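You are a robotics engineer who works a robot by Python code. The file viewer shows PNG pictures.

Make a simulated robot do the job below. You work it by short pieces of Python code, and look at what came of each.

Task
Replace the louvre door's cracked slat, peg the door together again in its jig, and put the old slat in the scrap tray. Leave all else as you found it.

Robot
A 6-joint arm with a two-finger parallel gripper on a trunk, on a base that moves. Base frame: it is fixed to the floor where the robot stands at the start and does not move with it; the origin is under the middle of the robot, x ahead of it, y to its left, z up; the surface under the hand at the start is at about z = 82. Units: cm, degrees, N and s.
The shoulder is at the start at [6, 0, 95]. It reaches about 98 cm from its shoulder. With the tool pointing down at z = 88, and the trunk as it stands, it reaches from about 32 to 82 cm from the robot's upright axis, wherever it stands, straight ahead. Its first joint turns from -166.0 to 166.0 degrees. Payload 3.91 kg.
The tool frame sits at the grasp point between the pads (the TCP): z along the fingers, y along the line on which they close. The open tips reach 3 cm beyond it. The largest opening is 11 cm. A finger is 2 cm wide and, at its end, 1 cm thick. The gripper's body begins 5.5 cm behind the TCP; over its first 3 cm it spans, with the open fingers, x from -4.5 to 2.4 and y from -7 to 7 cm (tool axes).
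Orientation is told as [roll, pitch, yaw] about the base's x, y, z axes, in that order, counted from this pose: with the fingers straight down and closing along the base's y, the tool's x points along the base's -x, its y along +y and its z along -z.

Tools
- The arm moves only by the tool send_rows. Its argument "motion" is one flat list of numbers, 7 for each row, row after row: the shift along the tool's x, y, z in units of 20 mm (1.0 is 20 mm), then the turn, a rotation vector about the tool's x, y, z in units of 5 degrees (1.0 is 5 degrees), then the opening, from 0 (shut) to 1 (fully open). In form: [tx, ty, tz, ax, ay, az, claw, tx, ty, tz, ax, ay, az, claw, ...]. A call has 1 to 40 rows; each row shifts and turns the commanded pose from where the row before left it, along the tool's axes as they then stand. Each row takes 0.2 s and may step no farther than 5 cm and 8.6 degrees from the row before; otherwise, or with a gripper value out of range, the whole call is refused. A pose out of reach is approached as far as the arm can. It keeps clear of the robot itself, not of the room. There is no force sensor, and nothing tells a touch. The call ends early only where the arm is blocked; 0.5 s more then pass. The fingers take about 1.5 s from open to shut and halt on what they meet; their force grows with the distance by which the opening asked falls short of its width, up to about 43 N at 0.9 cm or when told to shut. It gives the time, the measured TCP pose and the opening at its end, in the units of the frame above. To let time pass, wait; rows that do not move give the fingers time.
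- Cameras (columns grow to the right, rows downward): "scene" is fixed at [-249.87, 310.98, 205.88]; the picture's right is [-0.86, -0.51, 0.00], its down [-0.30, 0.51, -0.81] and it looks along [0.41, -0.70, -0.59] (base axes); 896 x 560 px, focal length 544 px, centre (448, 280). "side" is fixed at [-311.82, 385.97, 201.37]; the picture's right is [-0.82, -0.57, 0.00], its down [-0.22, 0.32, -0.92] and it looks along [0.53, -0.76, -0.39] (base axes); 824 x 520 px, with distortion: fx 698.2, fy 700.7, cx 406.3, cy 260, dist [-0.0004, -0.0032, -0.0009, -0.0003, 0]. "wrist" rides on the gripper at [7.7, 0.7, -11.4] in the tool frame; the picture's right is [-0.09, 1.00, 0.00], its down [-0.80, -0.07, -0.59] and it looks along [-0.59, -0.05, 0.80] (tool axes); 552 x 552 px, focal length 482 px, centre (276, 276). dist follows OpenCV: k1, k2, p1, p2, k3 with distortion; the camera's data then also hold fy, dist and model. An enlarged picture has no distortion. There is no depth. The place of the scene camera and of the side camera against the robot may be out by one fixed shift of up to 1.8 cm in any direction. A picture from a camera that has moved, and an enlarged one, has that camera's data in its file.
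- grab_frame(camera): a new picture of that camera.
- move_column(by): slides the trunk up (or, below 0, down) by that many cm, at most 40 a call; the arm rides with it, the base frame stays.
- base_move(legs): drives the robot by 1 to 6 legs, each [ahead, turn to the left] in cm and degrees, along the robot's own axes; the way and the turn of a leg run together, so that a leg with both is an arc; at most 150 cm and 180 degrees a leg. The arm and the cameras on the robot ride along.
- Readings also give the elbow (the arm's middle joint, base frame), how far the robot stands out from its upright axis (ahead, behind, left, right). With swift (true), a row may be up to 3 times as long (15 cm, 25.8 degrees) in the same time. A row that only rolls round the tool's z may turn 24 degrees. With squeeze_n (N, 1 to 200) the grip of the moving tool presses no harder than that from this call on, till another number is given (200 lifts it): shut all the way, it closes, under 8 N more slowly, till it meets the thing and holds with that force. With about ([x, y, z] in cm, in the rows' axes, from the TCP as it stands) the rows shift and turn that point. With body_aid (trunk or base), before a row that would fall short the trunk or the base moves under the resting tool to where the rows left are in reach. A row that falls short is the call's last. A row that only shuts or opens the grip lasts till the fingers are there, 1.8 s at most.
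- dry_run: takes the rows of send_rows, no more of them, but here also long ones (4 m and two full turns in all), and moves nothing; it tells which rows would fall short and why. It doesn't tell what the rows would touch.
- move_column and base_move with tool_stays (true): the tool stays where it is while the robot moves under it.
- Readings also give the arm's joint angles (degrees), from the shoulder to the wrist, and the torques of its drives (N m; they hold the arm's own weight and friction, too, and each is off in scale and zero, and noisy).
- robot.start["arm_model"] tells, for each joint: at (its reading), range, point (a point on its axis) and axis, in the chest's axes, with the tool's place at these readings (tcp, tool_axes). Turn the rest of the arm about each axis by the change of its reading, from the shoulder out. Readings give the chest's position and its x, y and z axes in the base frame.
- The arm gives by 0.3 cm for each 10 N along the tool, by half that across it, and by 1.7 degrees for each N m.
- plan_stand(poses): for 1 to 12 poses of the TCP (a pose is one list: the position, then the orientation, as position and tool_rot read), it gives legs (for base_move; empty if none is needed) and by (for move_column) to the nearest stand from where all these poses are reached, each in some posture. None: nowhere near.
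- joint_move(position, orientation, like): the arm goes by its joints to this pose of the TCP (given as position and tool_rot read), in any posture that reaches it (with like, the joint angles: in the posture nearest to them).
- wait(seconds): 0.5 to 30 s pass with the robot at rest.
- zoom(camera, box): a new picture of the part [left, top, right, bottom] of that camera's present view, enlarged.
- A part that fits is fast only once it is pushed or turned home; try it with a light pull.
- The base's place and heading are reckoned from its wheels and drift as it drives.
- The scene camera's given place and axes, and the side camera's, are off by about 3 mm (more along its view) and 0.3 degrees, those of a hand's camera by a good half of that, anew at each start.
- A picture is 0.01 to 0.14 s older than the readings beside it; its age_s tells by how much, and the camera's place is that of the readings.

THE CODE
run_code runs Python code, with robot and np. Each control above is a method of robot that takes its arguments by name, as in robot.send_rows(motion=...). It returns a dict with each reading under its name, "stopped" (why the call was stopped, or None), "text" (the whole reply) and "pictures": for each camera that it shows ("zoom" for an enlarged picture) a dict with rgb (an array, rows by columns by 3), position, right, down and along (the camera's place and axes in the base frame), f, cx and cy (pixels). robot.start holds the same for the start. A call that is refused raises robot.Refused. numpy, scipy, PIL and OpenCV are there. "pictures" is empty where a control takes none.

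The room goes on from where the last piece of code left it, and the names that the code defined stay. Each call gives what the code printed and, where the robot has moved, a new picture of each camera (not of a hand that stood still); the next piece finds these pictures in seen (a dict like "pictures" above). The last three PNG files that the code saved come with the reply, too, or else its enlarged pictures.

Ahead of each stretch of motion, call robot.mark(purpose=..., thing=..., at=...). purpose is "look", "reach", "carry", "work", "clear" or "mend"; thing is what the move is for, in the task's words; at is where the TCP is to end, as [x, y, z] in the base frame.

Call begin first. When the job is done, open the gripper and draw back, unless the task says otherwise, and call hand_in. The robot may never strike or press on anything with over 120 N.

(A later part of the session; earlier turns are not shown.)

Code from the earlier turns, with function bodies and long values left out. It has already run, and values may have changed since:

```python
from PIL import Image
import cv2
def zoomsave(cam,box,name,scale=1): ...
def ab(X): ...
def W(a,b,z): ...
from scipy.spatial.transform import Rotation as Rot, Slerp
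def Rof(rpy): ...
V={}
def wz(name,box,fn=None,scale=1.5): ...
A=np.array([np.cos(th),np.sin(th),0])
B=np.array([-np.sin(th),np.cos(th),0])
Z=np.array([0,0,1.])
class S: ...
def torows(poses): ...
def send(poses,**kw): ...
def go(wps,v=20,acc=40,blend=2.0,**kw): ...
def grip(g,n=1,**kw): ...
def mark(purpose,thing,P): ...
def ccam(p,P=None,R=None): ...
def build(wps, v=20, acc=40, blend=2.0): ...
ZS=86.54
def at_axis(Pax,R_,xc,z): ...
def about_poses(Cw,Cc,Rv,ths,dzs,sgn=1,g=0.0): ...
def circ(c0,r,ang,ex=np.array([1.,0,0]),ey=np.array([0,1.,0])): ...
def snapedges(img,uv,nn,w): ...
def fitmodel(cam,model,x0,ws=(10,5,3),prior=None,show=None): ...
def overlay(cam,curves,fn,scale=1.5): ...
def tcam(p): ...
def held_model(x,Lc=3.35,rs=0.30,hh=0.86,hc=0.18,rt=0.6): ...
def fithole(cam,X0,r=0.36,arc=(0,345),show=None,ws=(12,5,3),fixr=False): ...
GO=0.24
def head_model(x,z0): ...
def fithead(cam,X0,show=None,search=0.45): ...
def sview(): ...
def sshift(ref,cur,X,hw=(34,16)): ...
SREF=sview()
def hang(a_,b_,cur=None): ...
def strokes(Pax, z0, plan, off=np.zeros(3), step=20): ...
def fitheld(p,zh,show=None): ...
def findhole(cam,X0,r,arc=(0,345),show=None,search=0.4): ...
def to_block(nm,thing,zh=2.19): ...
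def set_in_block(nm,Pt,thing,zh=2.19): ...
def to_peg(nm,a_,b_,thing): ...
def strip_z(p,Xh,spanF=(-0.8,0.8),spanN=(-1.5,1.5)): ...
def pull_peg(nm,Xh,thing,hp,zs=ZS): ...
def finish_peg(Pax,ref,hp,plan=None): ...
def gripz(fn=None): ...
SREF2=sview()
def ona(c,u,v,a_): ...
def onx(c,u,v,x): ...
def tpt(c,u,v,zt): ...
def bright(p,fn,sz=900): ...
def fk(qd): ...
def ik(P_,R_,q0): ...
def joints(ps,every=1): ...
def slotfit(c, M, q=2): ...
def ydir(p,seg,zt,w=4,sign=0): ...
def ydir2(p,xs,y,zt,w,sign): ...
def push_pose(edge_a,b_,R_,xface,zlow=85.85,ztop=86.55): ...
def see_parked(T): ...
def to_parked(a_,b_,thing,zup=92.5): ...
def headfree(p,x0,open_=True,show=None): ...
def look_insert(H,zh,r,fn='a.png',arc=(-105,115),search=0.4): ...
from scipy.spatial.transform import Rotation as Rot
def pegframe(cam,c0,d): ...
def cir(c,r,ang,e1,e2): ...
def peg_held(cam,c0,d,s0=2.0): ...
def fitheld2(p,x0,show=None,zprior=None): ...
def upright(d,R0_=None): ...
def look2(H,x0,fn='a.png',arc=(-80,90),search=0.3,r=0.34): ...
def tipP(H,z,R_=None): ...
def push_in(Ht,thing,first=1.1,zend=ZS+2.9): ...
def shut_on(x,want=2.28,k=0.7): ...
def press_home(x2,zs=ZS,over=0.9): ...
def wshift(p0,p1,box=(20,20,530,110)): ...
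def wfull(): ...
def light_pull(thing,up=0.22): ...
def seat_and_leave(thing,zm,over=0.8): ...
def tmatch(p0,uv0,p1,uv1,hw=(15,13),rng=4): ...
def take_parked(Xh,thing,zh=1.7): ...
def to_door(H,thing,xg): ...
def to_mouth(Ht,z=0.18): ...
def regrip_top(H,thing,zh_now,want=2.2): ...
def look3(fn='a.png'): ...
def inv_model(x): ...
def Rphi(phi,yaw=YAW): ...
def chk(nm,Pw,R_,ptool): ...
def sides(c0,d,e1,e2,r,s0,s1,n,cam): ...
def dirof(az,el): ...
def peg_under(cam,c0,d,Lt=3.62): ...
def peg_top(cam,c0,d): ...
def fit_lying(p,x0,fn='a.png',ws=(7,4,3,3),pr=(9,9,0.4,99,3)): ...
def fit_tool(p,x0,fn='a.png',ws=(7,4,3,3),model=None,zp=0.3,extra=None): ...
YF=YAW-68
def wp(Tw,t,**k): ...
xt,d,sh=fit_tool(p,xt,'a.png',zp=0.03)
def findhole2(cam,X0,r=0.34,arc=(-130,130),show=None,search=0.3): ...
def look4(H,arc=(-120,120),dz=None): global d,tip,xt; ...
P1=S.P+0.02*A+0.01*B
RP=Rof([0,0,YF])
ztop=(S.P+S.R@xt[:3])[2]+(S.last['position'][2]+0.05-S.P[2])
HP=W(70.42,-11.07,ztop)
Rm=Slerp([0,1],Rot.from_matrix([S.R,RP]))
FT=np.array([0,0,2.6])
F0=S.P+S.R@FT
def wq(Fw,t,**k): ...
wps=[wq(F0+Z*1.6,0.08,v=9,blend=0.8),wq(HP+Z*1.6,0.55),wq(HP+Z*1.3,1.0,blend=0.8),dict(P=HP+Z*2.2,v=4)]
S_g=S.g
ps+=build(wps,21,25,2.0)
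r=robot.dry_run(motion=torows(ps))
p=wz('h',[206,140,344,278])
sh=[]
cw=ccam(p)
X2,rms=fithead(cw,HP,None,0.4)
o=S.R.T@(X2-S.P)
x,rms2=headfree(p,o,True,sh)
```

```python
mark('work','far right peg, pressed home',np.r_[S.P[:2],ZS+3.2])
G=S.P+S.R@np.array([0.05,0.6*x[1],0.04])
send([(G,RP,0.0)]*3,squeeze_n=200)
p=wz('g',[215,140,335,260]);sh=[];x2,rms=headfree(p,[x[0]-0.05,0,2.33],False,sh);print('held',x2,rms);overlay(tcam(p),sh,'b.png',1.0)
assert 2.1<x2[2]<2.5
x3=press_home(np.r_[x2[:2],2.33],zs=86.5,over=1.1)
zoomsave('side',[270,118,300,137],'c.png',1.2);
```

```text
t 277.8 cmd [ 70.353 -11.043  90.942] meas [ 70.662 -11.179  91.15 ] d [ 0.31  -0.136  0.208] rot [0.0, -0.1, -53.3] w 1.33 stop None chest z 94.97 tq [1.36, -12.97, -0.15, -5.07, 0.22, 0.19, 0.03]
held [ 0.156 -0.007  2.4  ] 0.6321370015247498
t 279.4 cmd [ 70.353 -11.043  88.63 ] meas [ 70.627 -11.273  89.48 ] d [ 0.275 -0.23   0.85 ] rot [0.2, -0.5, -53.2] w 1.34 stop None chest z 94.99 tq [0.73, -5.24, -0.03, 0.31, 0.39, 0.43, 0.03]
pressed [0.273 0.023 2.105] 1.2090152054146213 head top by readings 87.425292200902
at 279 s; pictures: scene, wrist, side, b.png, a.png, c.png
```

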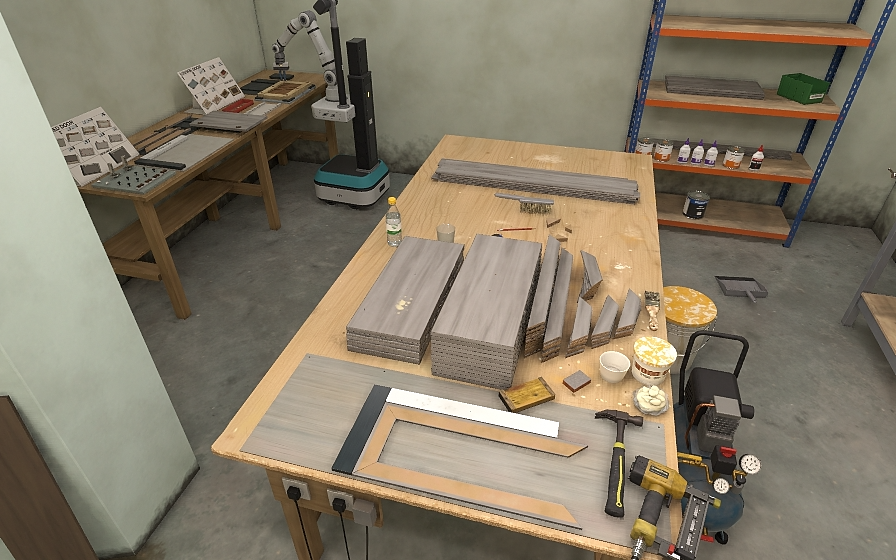

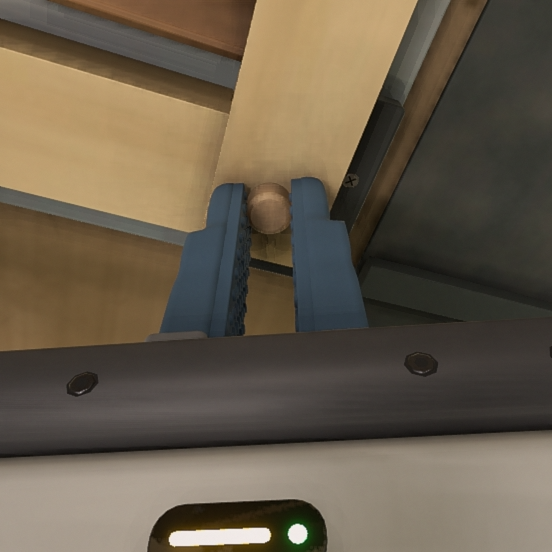

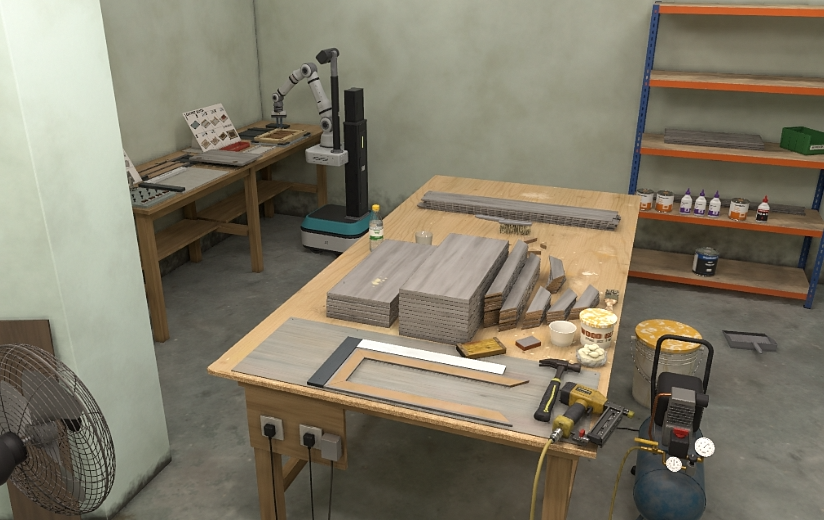

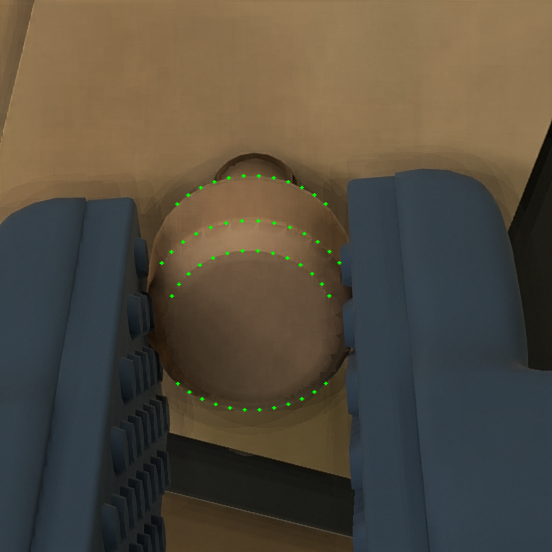

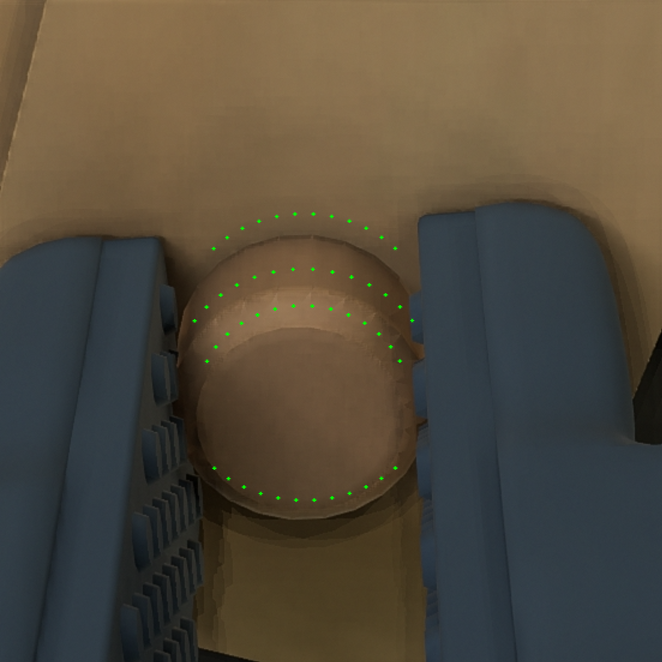

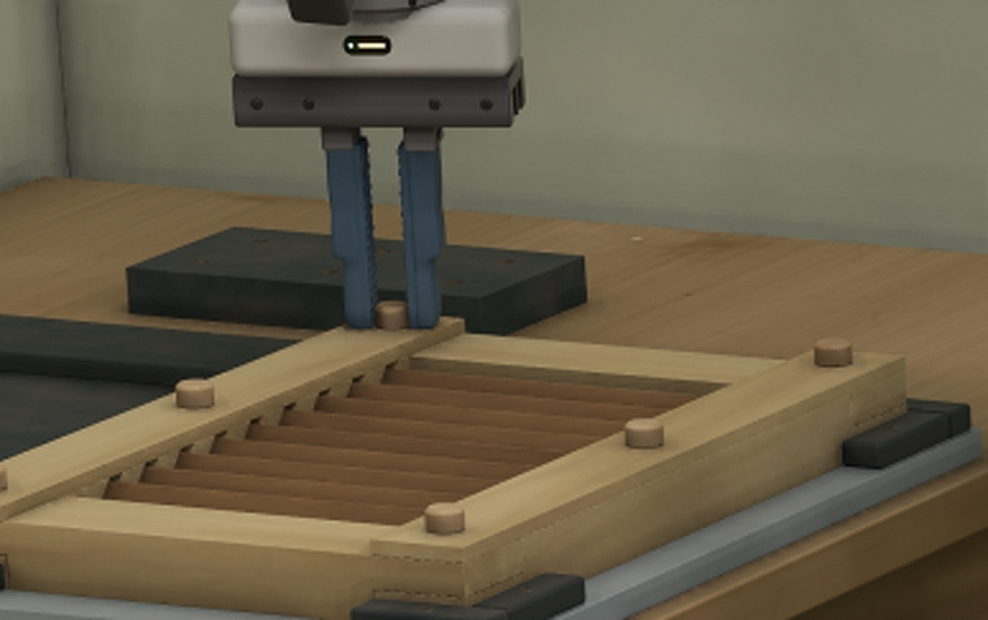

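```python
sh=[];x3,rms=headfree(V['g'],[0.15,0,2.12],False,sh);print(x3,rms)
rel=light_pull('far right peg, light pull',up=0.12)
mark('clear','far right peg',np.r_[S.P[:2],94.0])
grip(GO)
go([dict(P=np.r_[S.P[:2],94.0])],v=12,acc=25)
cur=sview()
print('FR hole',tmatch(SREF2,(588,210),SREF,(432,120),(9,6)))
print('FR head vs NM first',tmatch(SREF,(588,203),cur,(431,113),(13,11)))
print('FM',tmatch(SREF,(588,203),cur,(313,180)))
for nm,uv in dict(NR=(699,135),NM=(588,203),NL=(469,275),FL=(186,249)).items(): print(nm,uv,tmatch(SREF,uv,cur,uv))
zoomsave('side',[262,122,308,151],'c.png',1.4);
zoomsave('scene',[252,74,318,115],'a.png',1.4);
```

```text
[ 0.134 -0.009  2.118] 0.25204703582197463
t 280.2 cmd [ 70.353 -11.043  89.65 ] meas [ 70.539 -11.136  89.54 ] d [ 0.187 -0.093 -0.11 ] rot [0.0, -0.3, -53.3] w 1.33 stop None chest z 94.97 tq [0.51, -14.39, -0.07, -4.95, 0.65, 0.6, 0.03]
strip px (-0.14, 0.71, 0.55) head px (-0.0, 0.14, 0.82) head rose against strip by about -0.024 cm
t 281.0 cmd [ 70.353 -11.043  89.65 ] meas [ 70.659 -11.034  89.79 ] d [0.307 0.01  0.14 ] rot [0.0, 0.1, -53.3] w 2.6 stop None chest z 95.0 tq [1.45, -12.8, -0.07, -5.28, 0.34, 0.18, -0.02]
t 282.2 cmd [ 70.353 -11.043  94.   ] meas [ 70.697 -11.126  94.23 ] d [ 0.344 -0.083  0.23 ] rot [0.1, 0.1, -53.3] w 2.6 stop None chest z 94.99 tq [1.28, -12.48, -0.06, -5.45, 0.25, 0.12, 0.01]
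FR hole (array([432.19, 120.45]), np.float64(0.87))
FR head vs NM first (array([431.44, 114.53]), np.float64(0.76))
FM (array([312.92, 179.84]), np.float64(0.92))
NR (699, 135) (array([699.05, 135.41]), np.float64(0.8))
NM (588, 203) (array([587.69, 203.23]), np.float64(0.99))
NL (469, 275) (array([468.54, 275.05]), np.float64(1.0))
FL (186, 249) (array([186.32, 249.08]), np.float64(1.0))
at 282 s; pictures: scene, wrist, side, b.png, c.png, a.png
```

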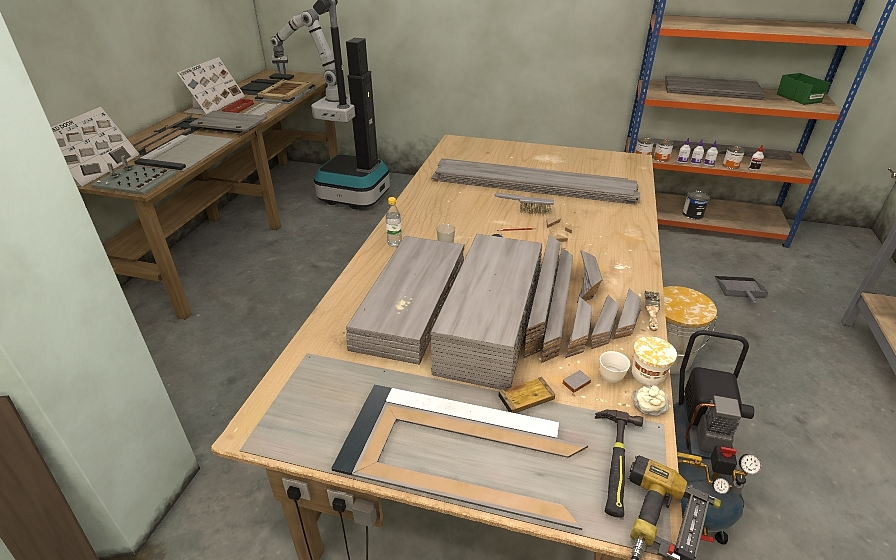

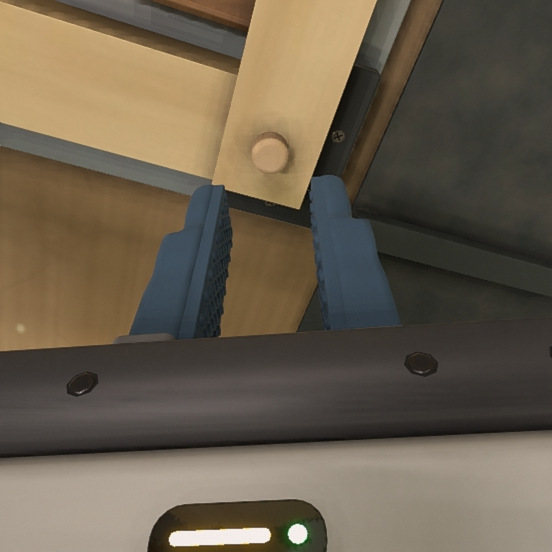

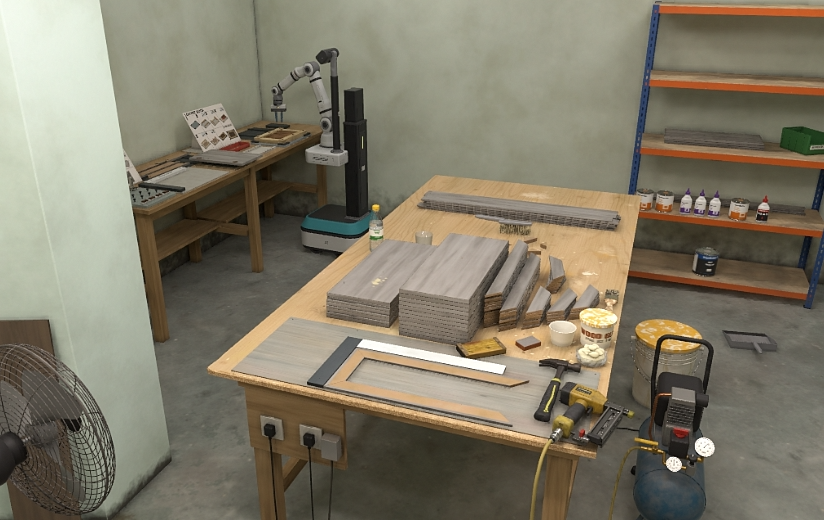

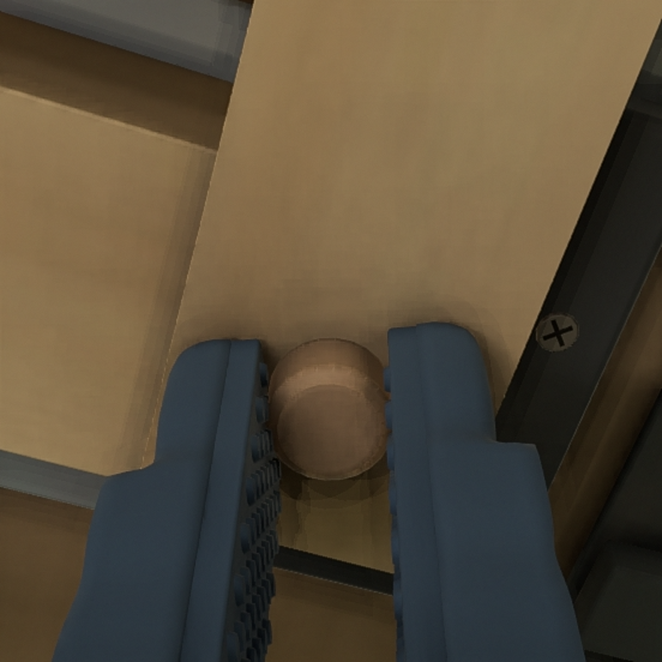

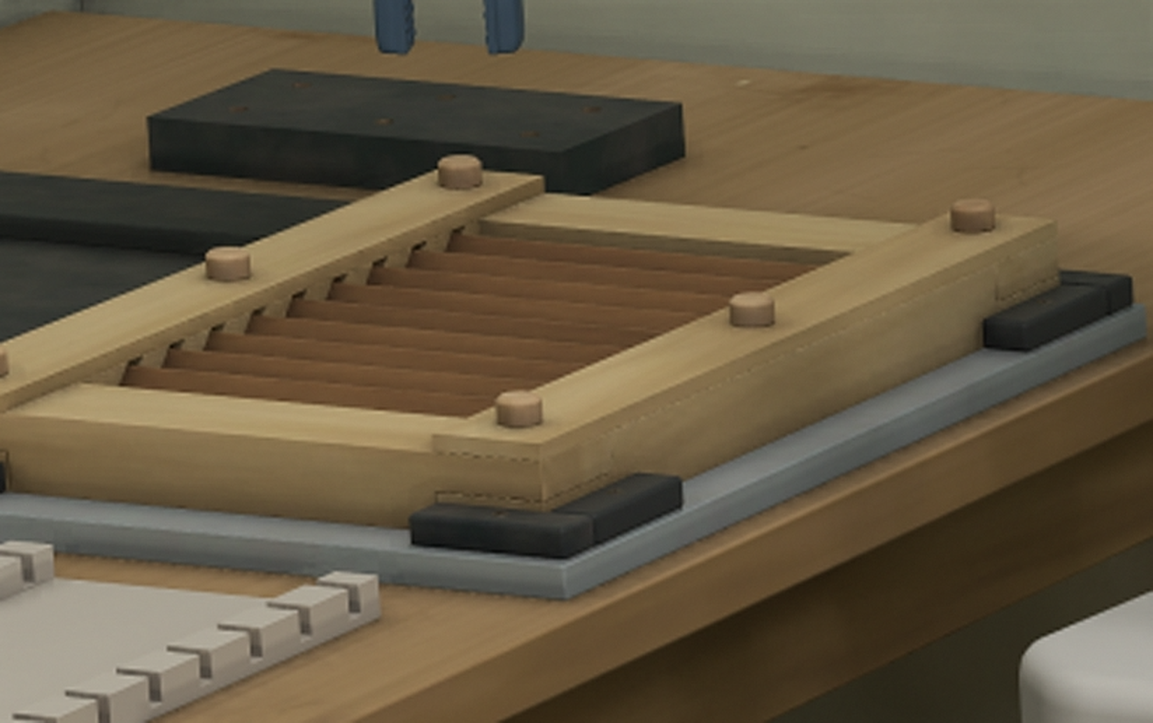

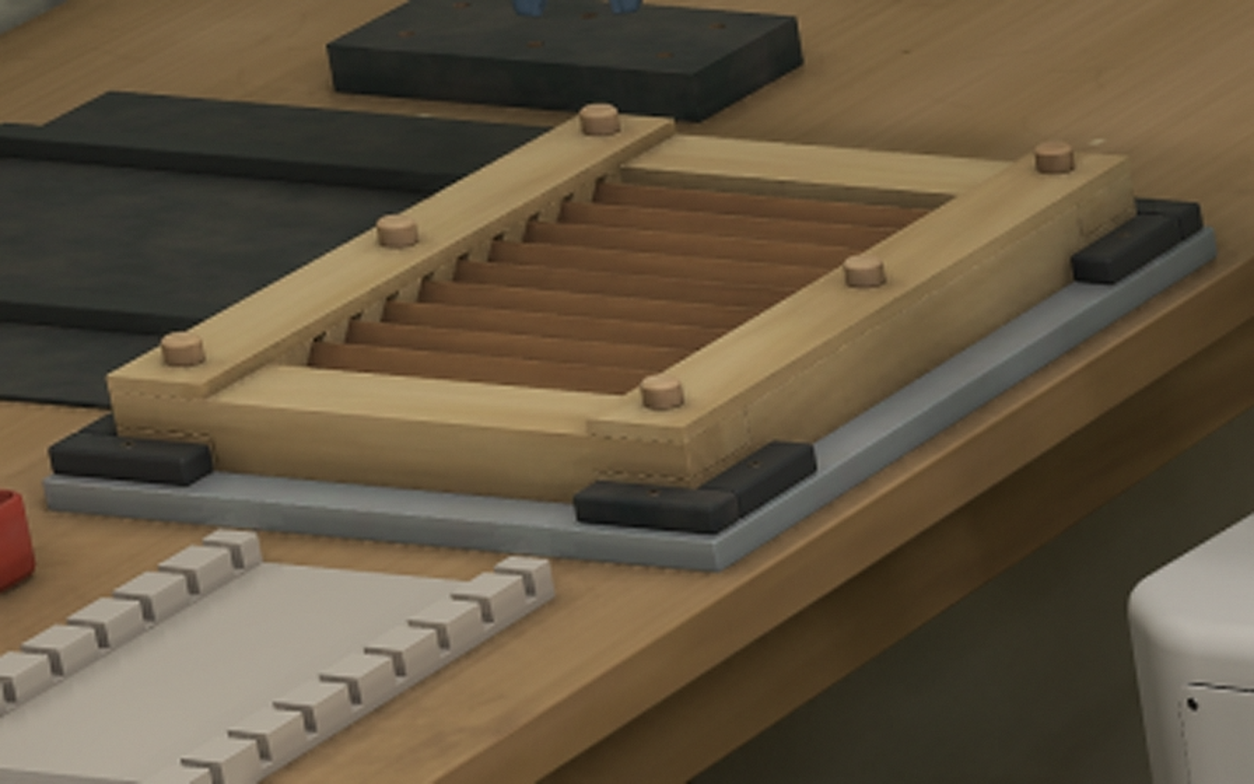

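```python
T=W(64,-8,106)
mark('clear','the finished door',T)
go([dict(P=T,g=1.0)],v=16,acc=25)
zoomsave('scene',[190,60,330,147],'a.png',1.4)
s0=np.asarray(robot.start['pictures']['scene']['rgb']).astype(np.uint8);s1=np.asarray(robot.grab_frame(camera='scene')['pictures']['scene']['rgb']).astype(np.uint8)
crop=lambda im:cv2.resize(im[50:210,50:350],None,fx=3.5,fy=3.5,interpolation=cv2.INTER_CUBIC)
Image.fromarray(np.vstack([crop(s0),crop(s1)])).save('b.png')
zoomsave('scene',[218,92,262,120],'c.png',1.2);
```

```text
t 284.2 cmd [ 64.  -8. 106.] meas [ 64.321  -8.165 106.01 ] d [ 0.321 -0.165  0.01 ] rot [0.1, 0.0, -53.3] w 10.98 stop None chest z 94.99 tq [1.35, -7.81, -0.02, -6.31, 0.36, 0.14, 0.0]
at 284 s; pictures: scene, wrist, side, a.png, b.png, c.png
```

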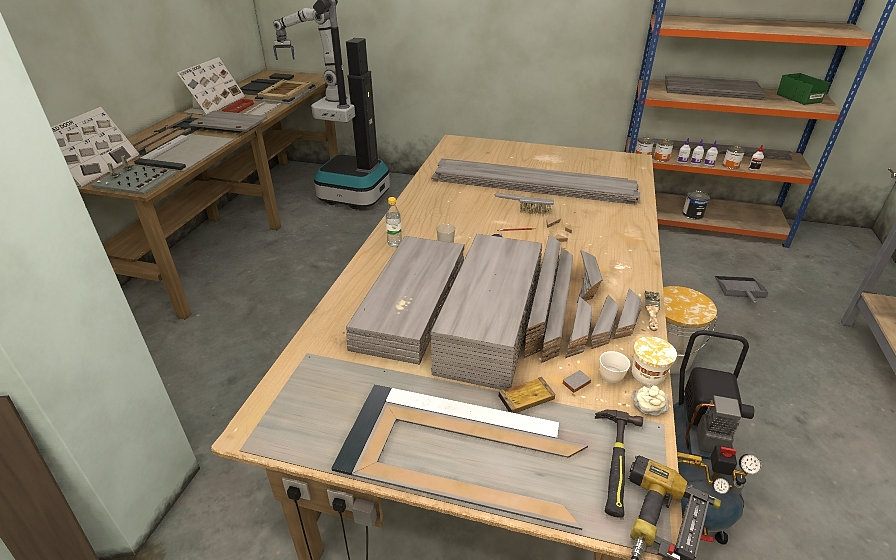

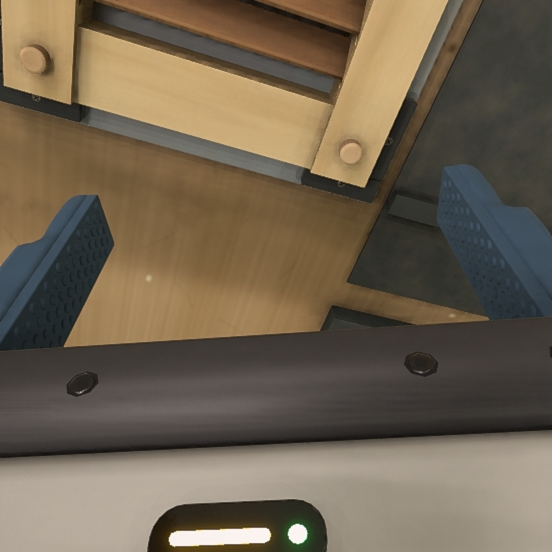

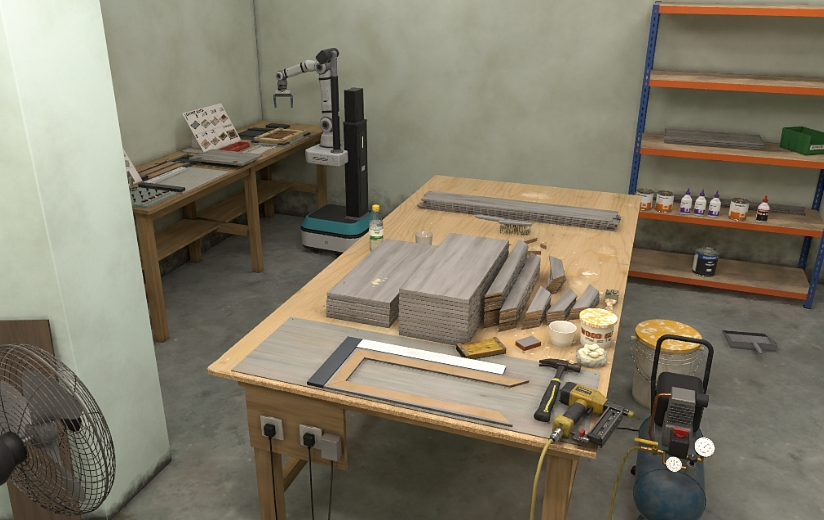

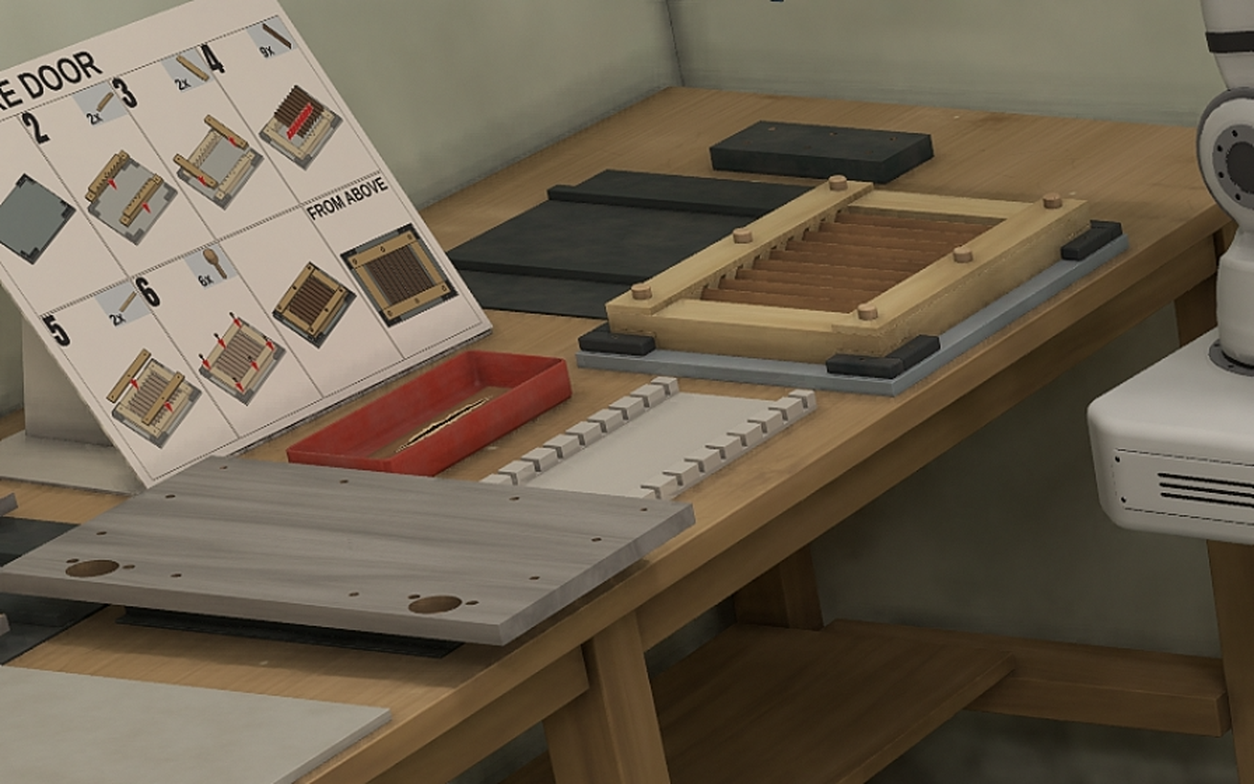

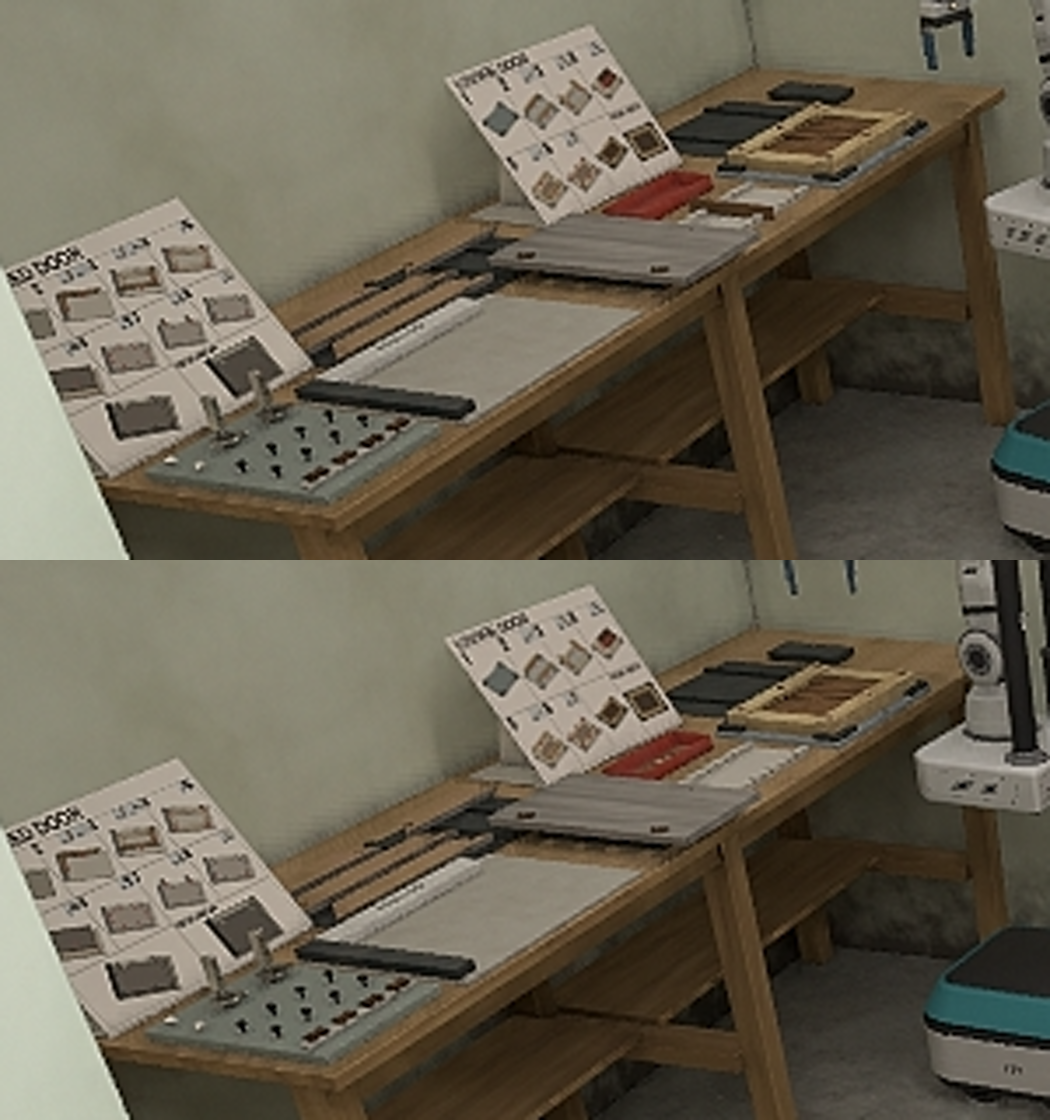

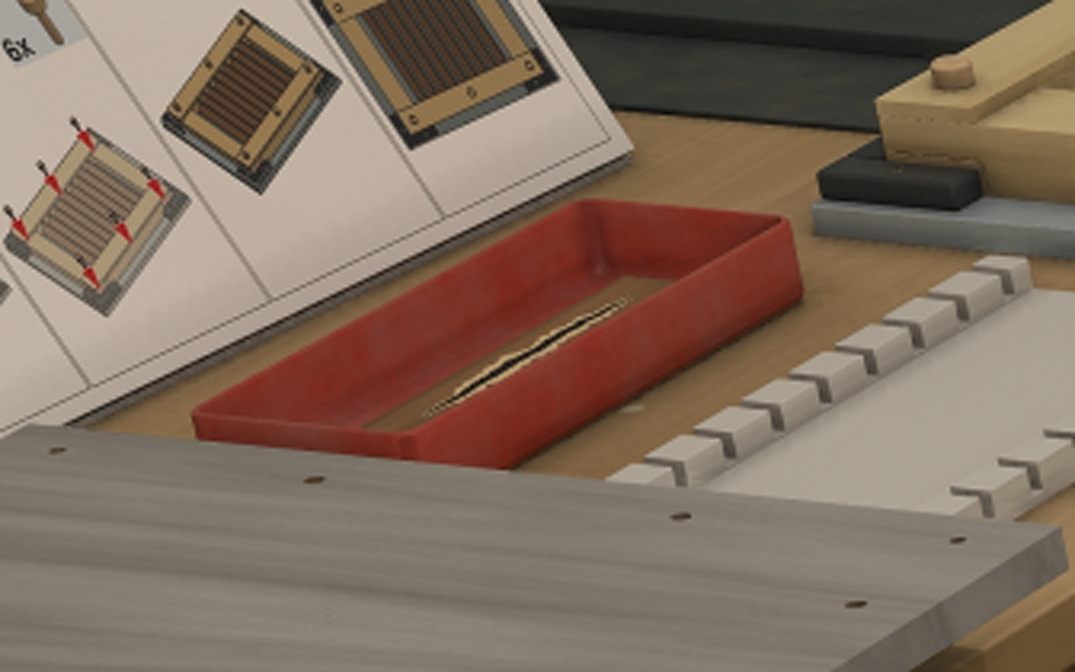

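Request:
hand_in()

```text
Handed in.
```

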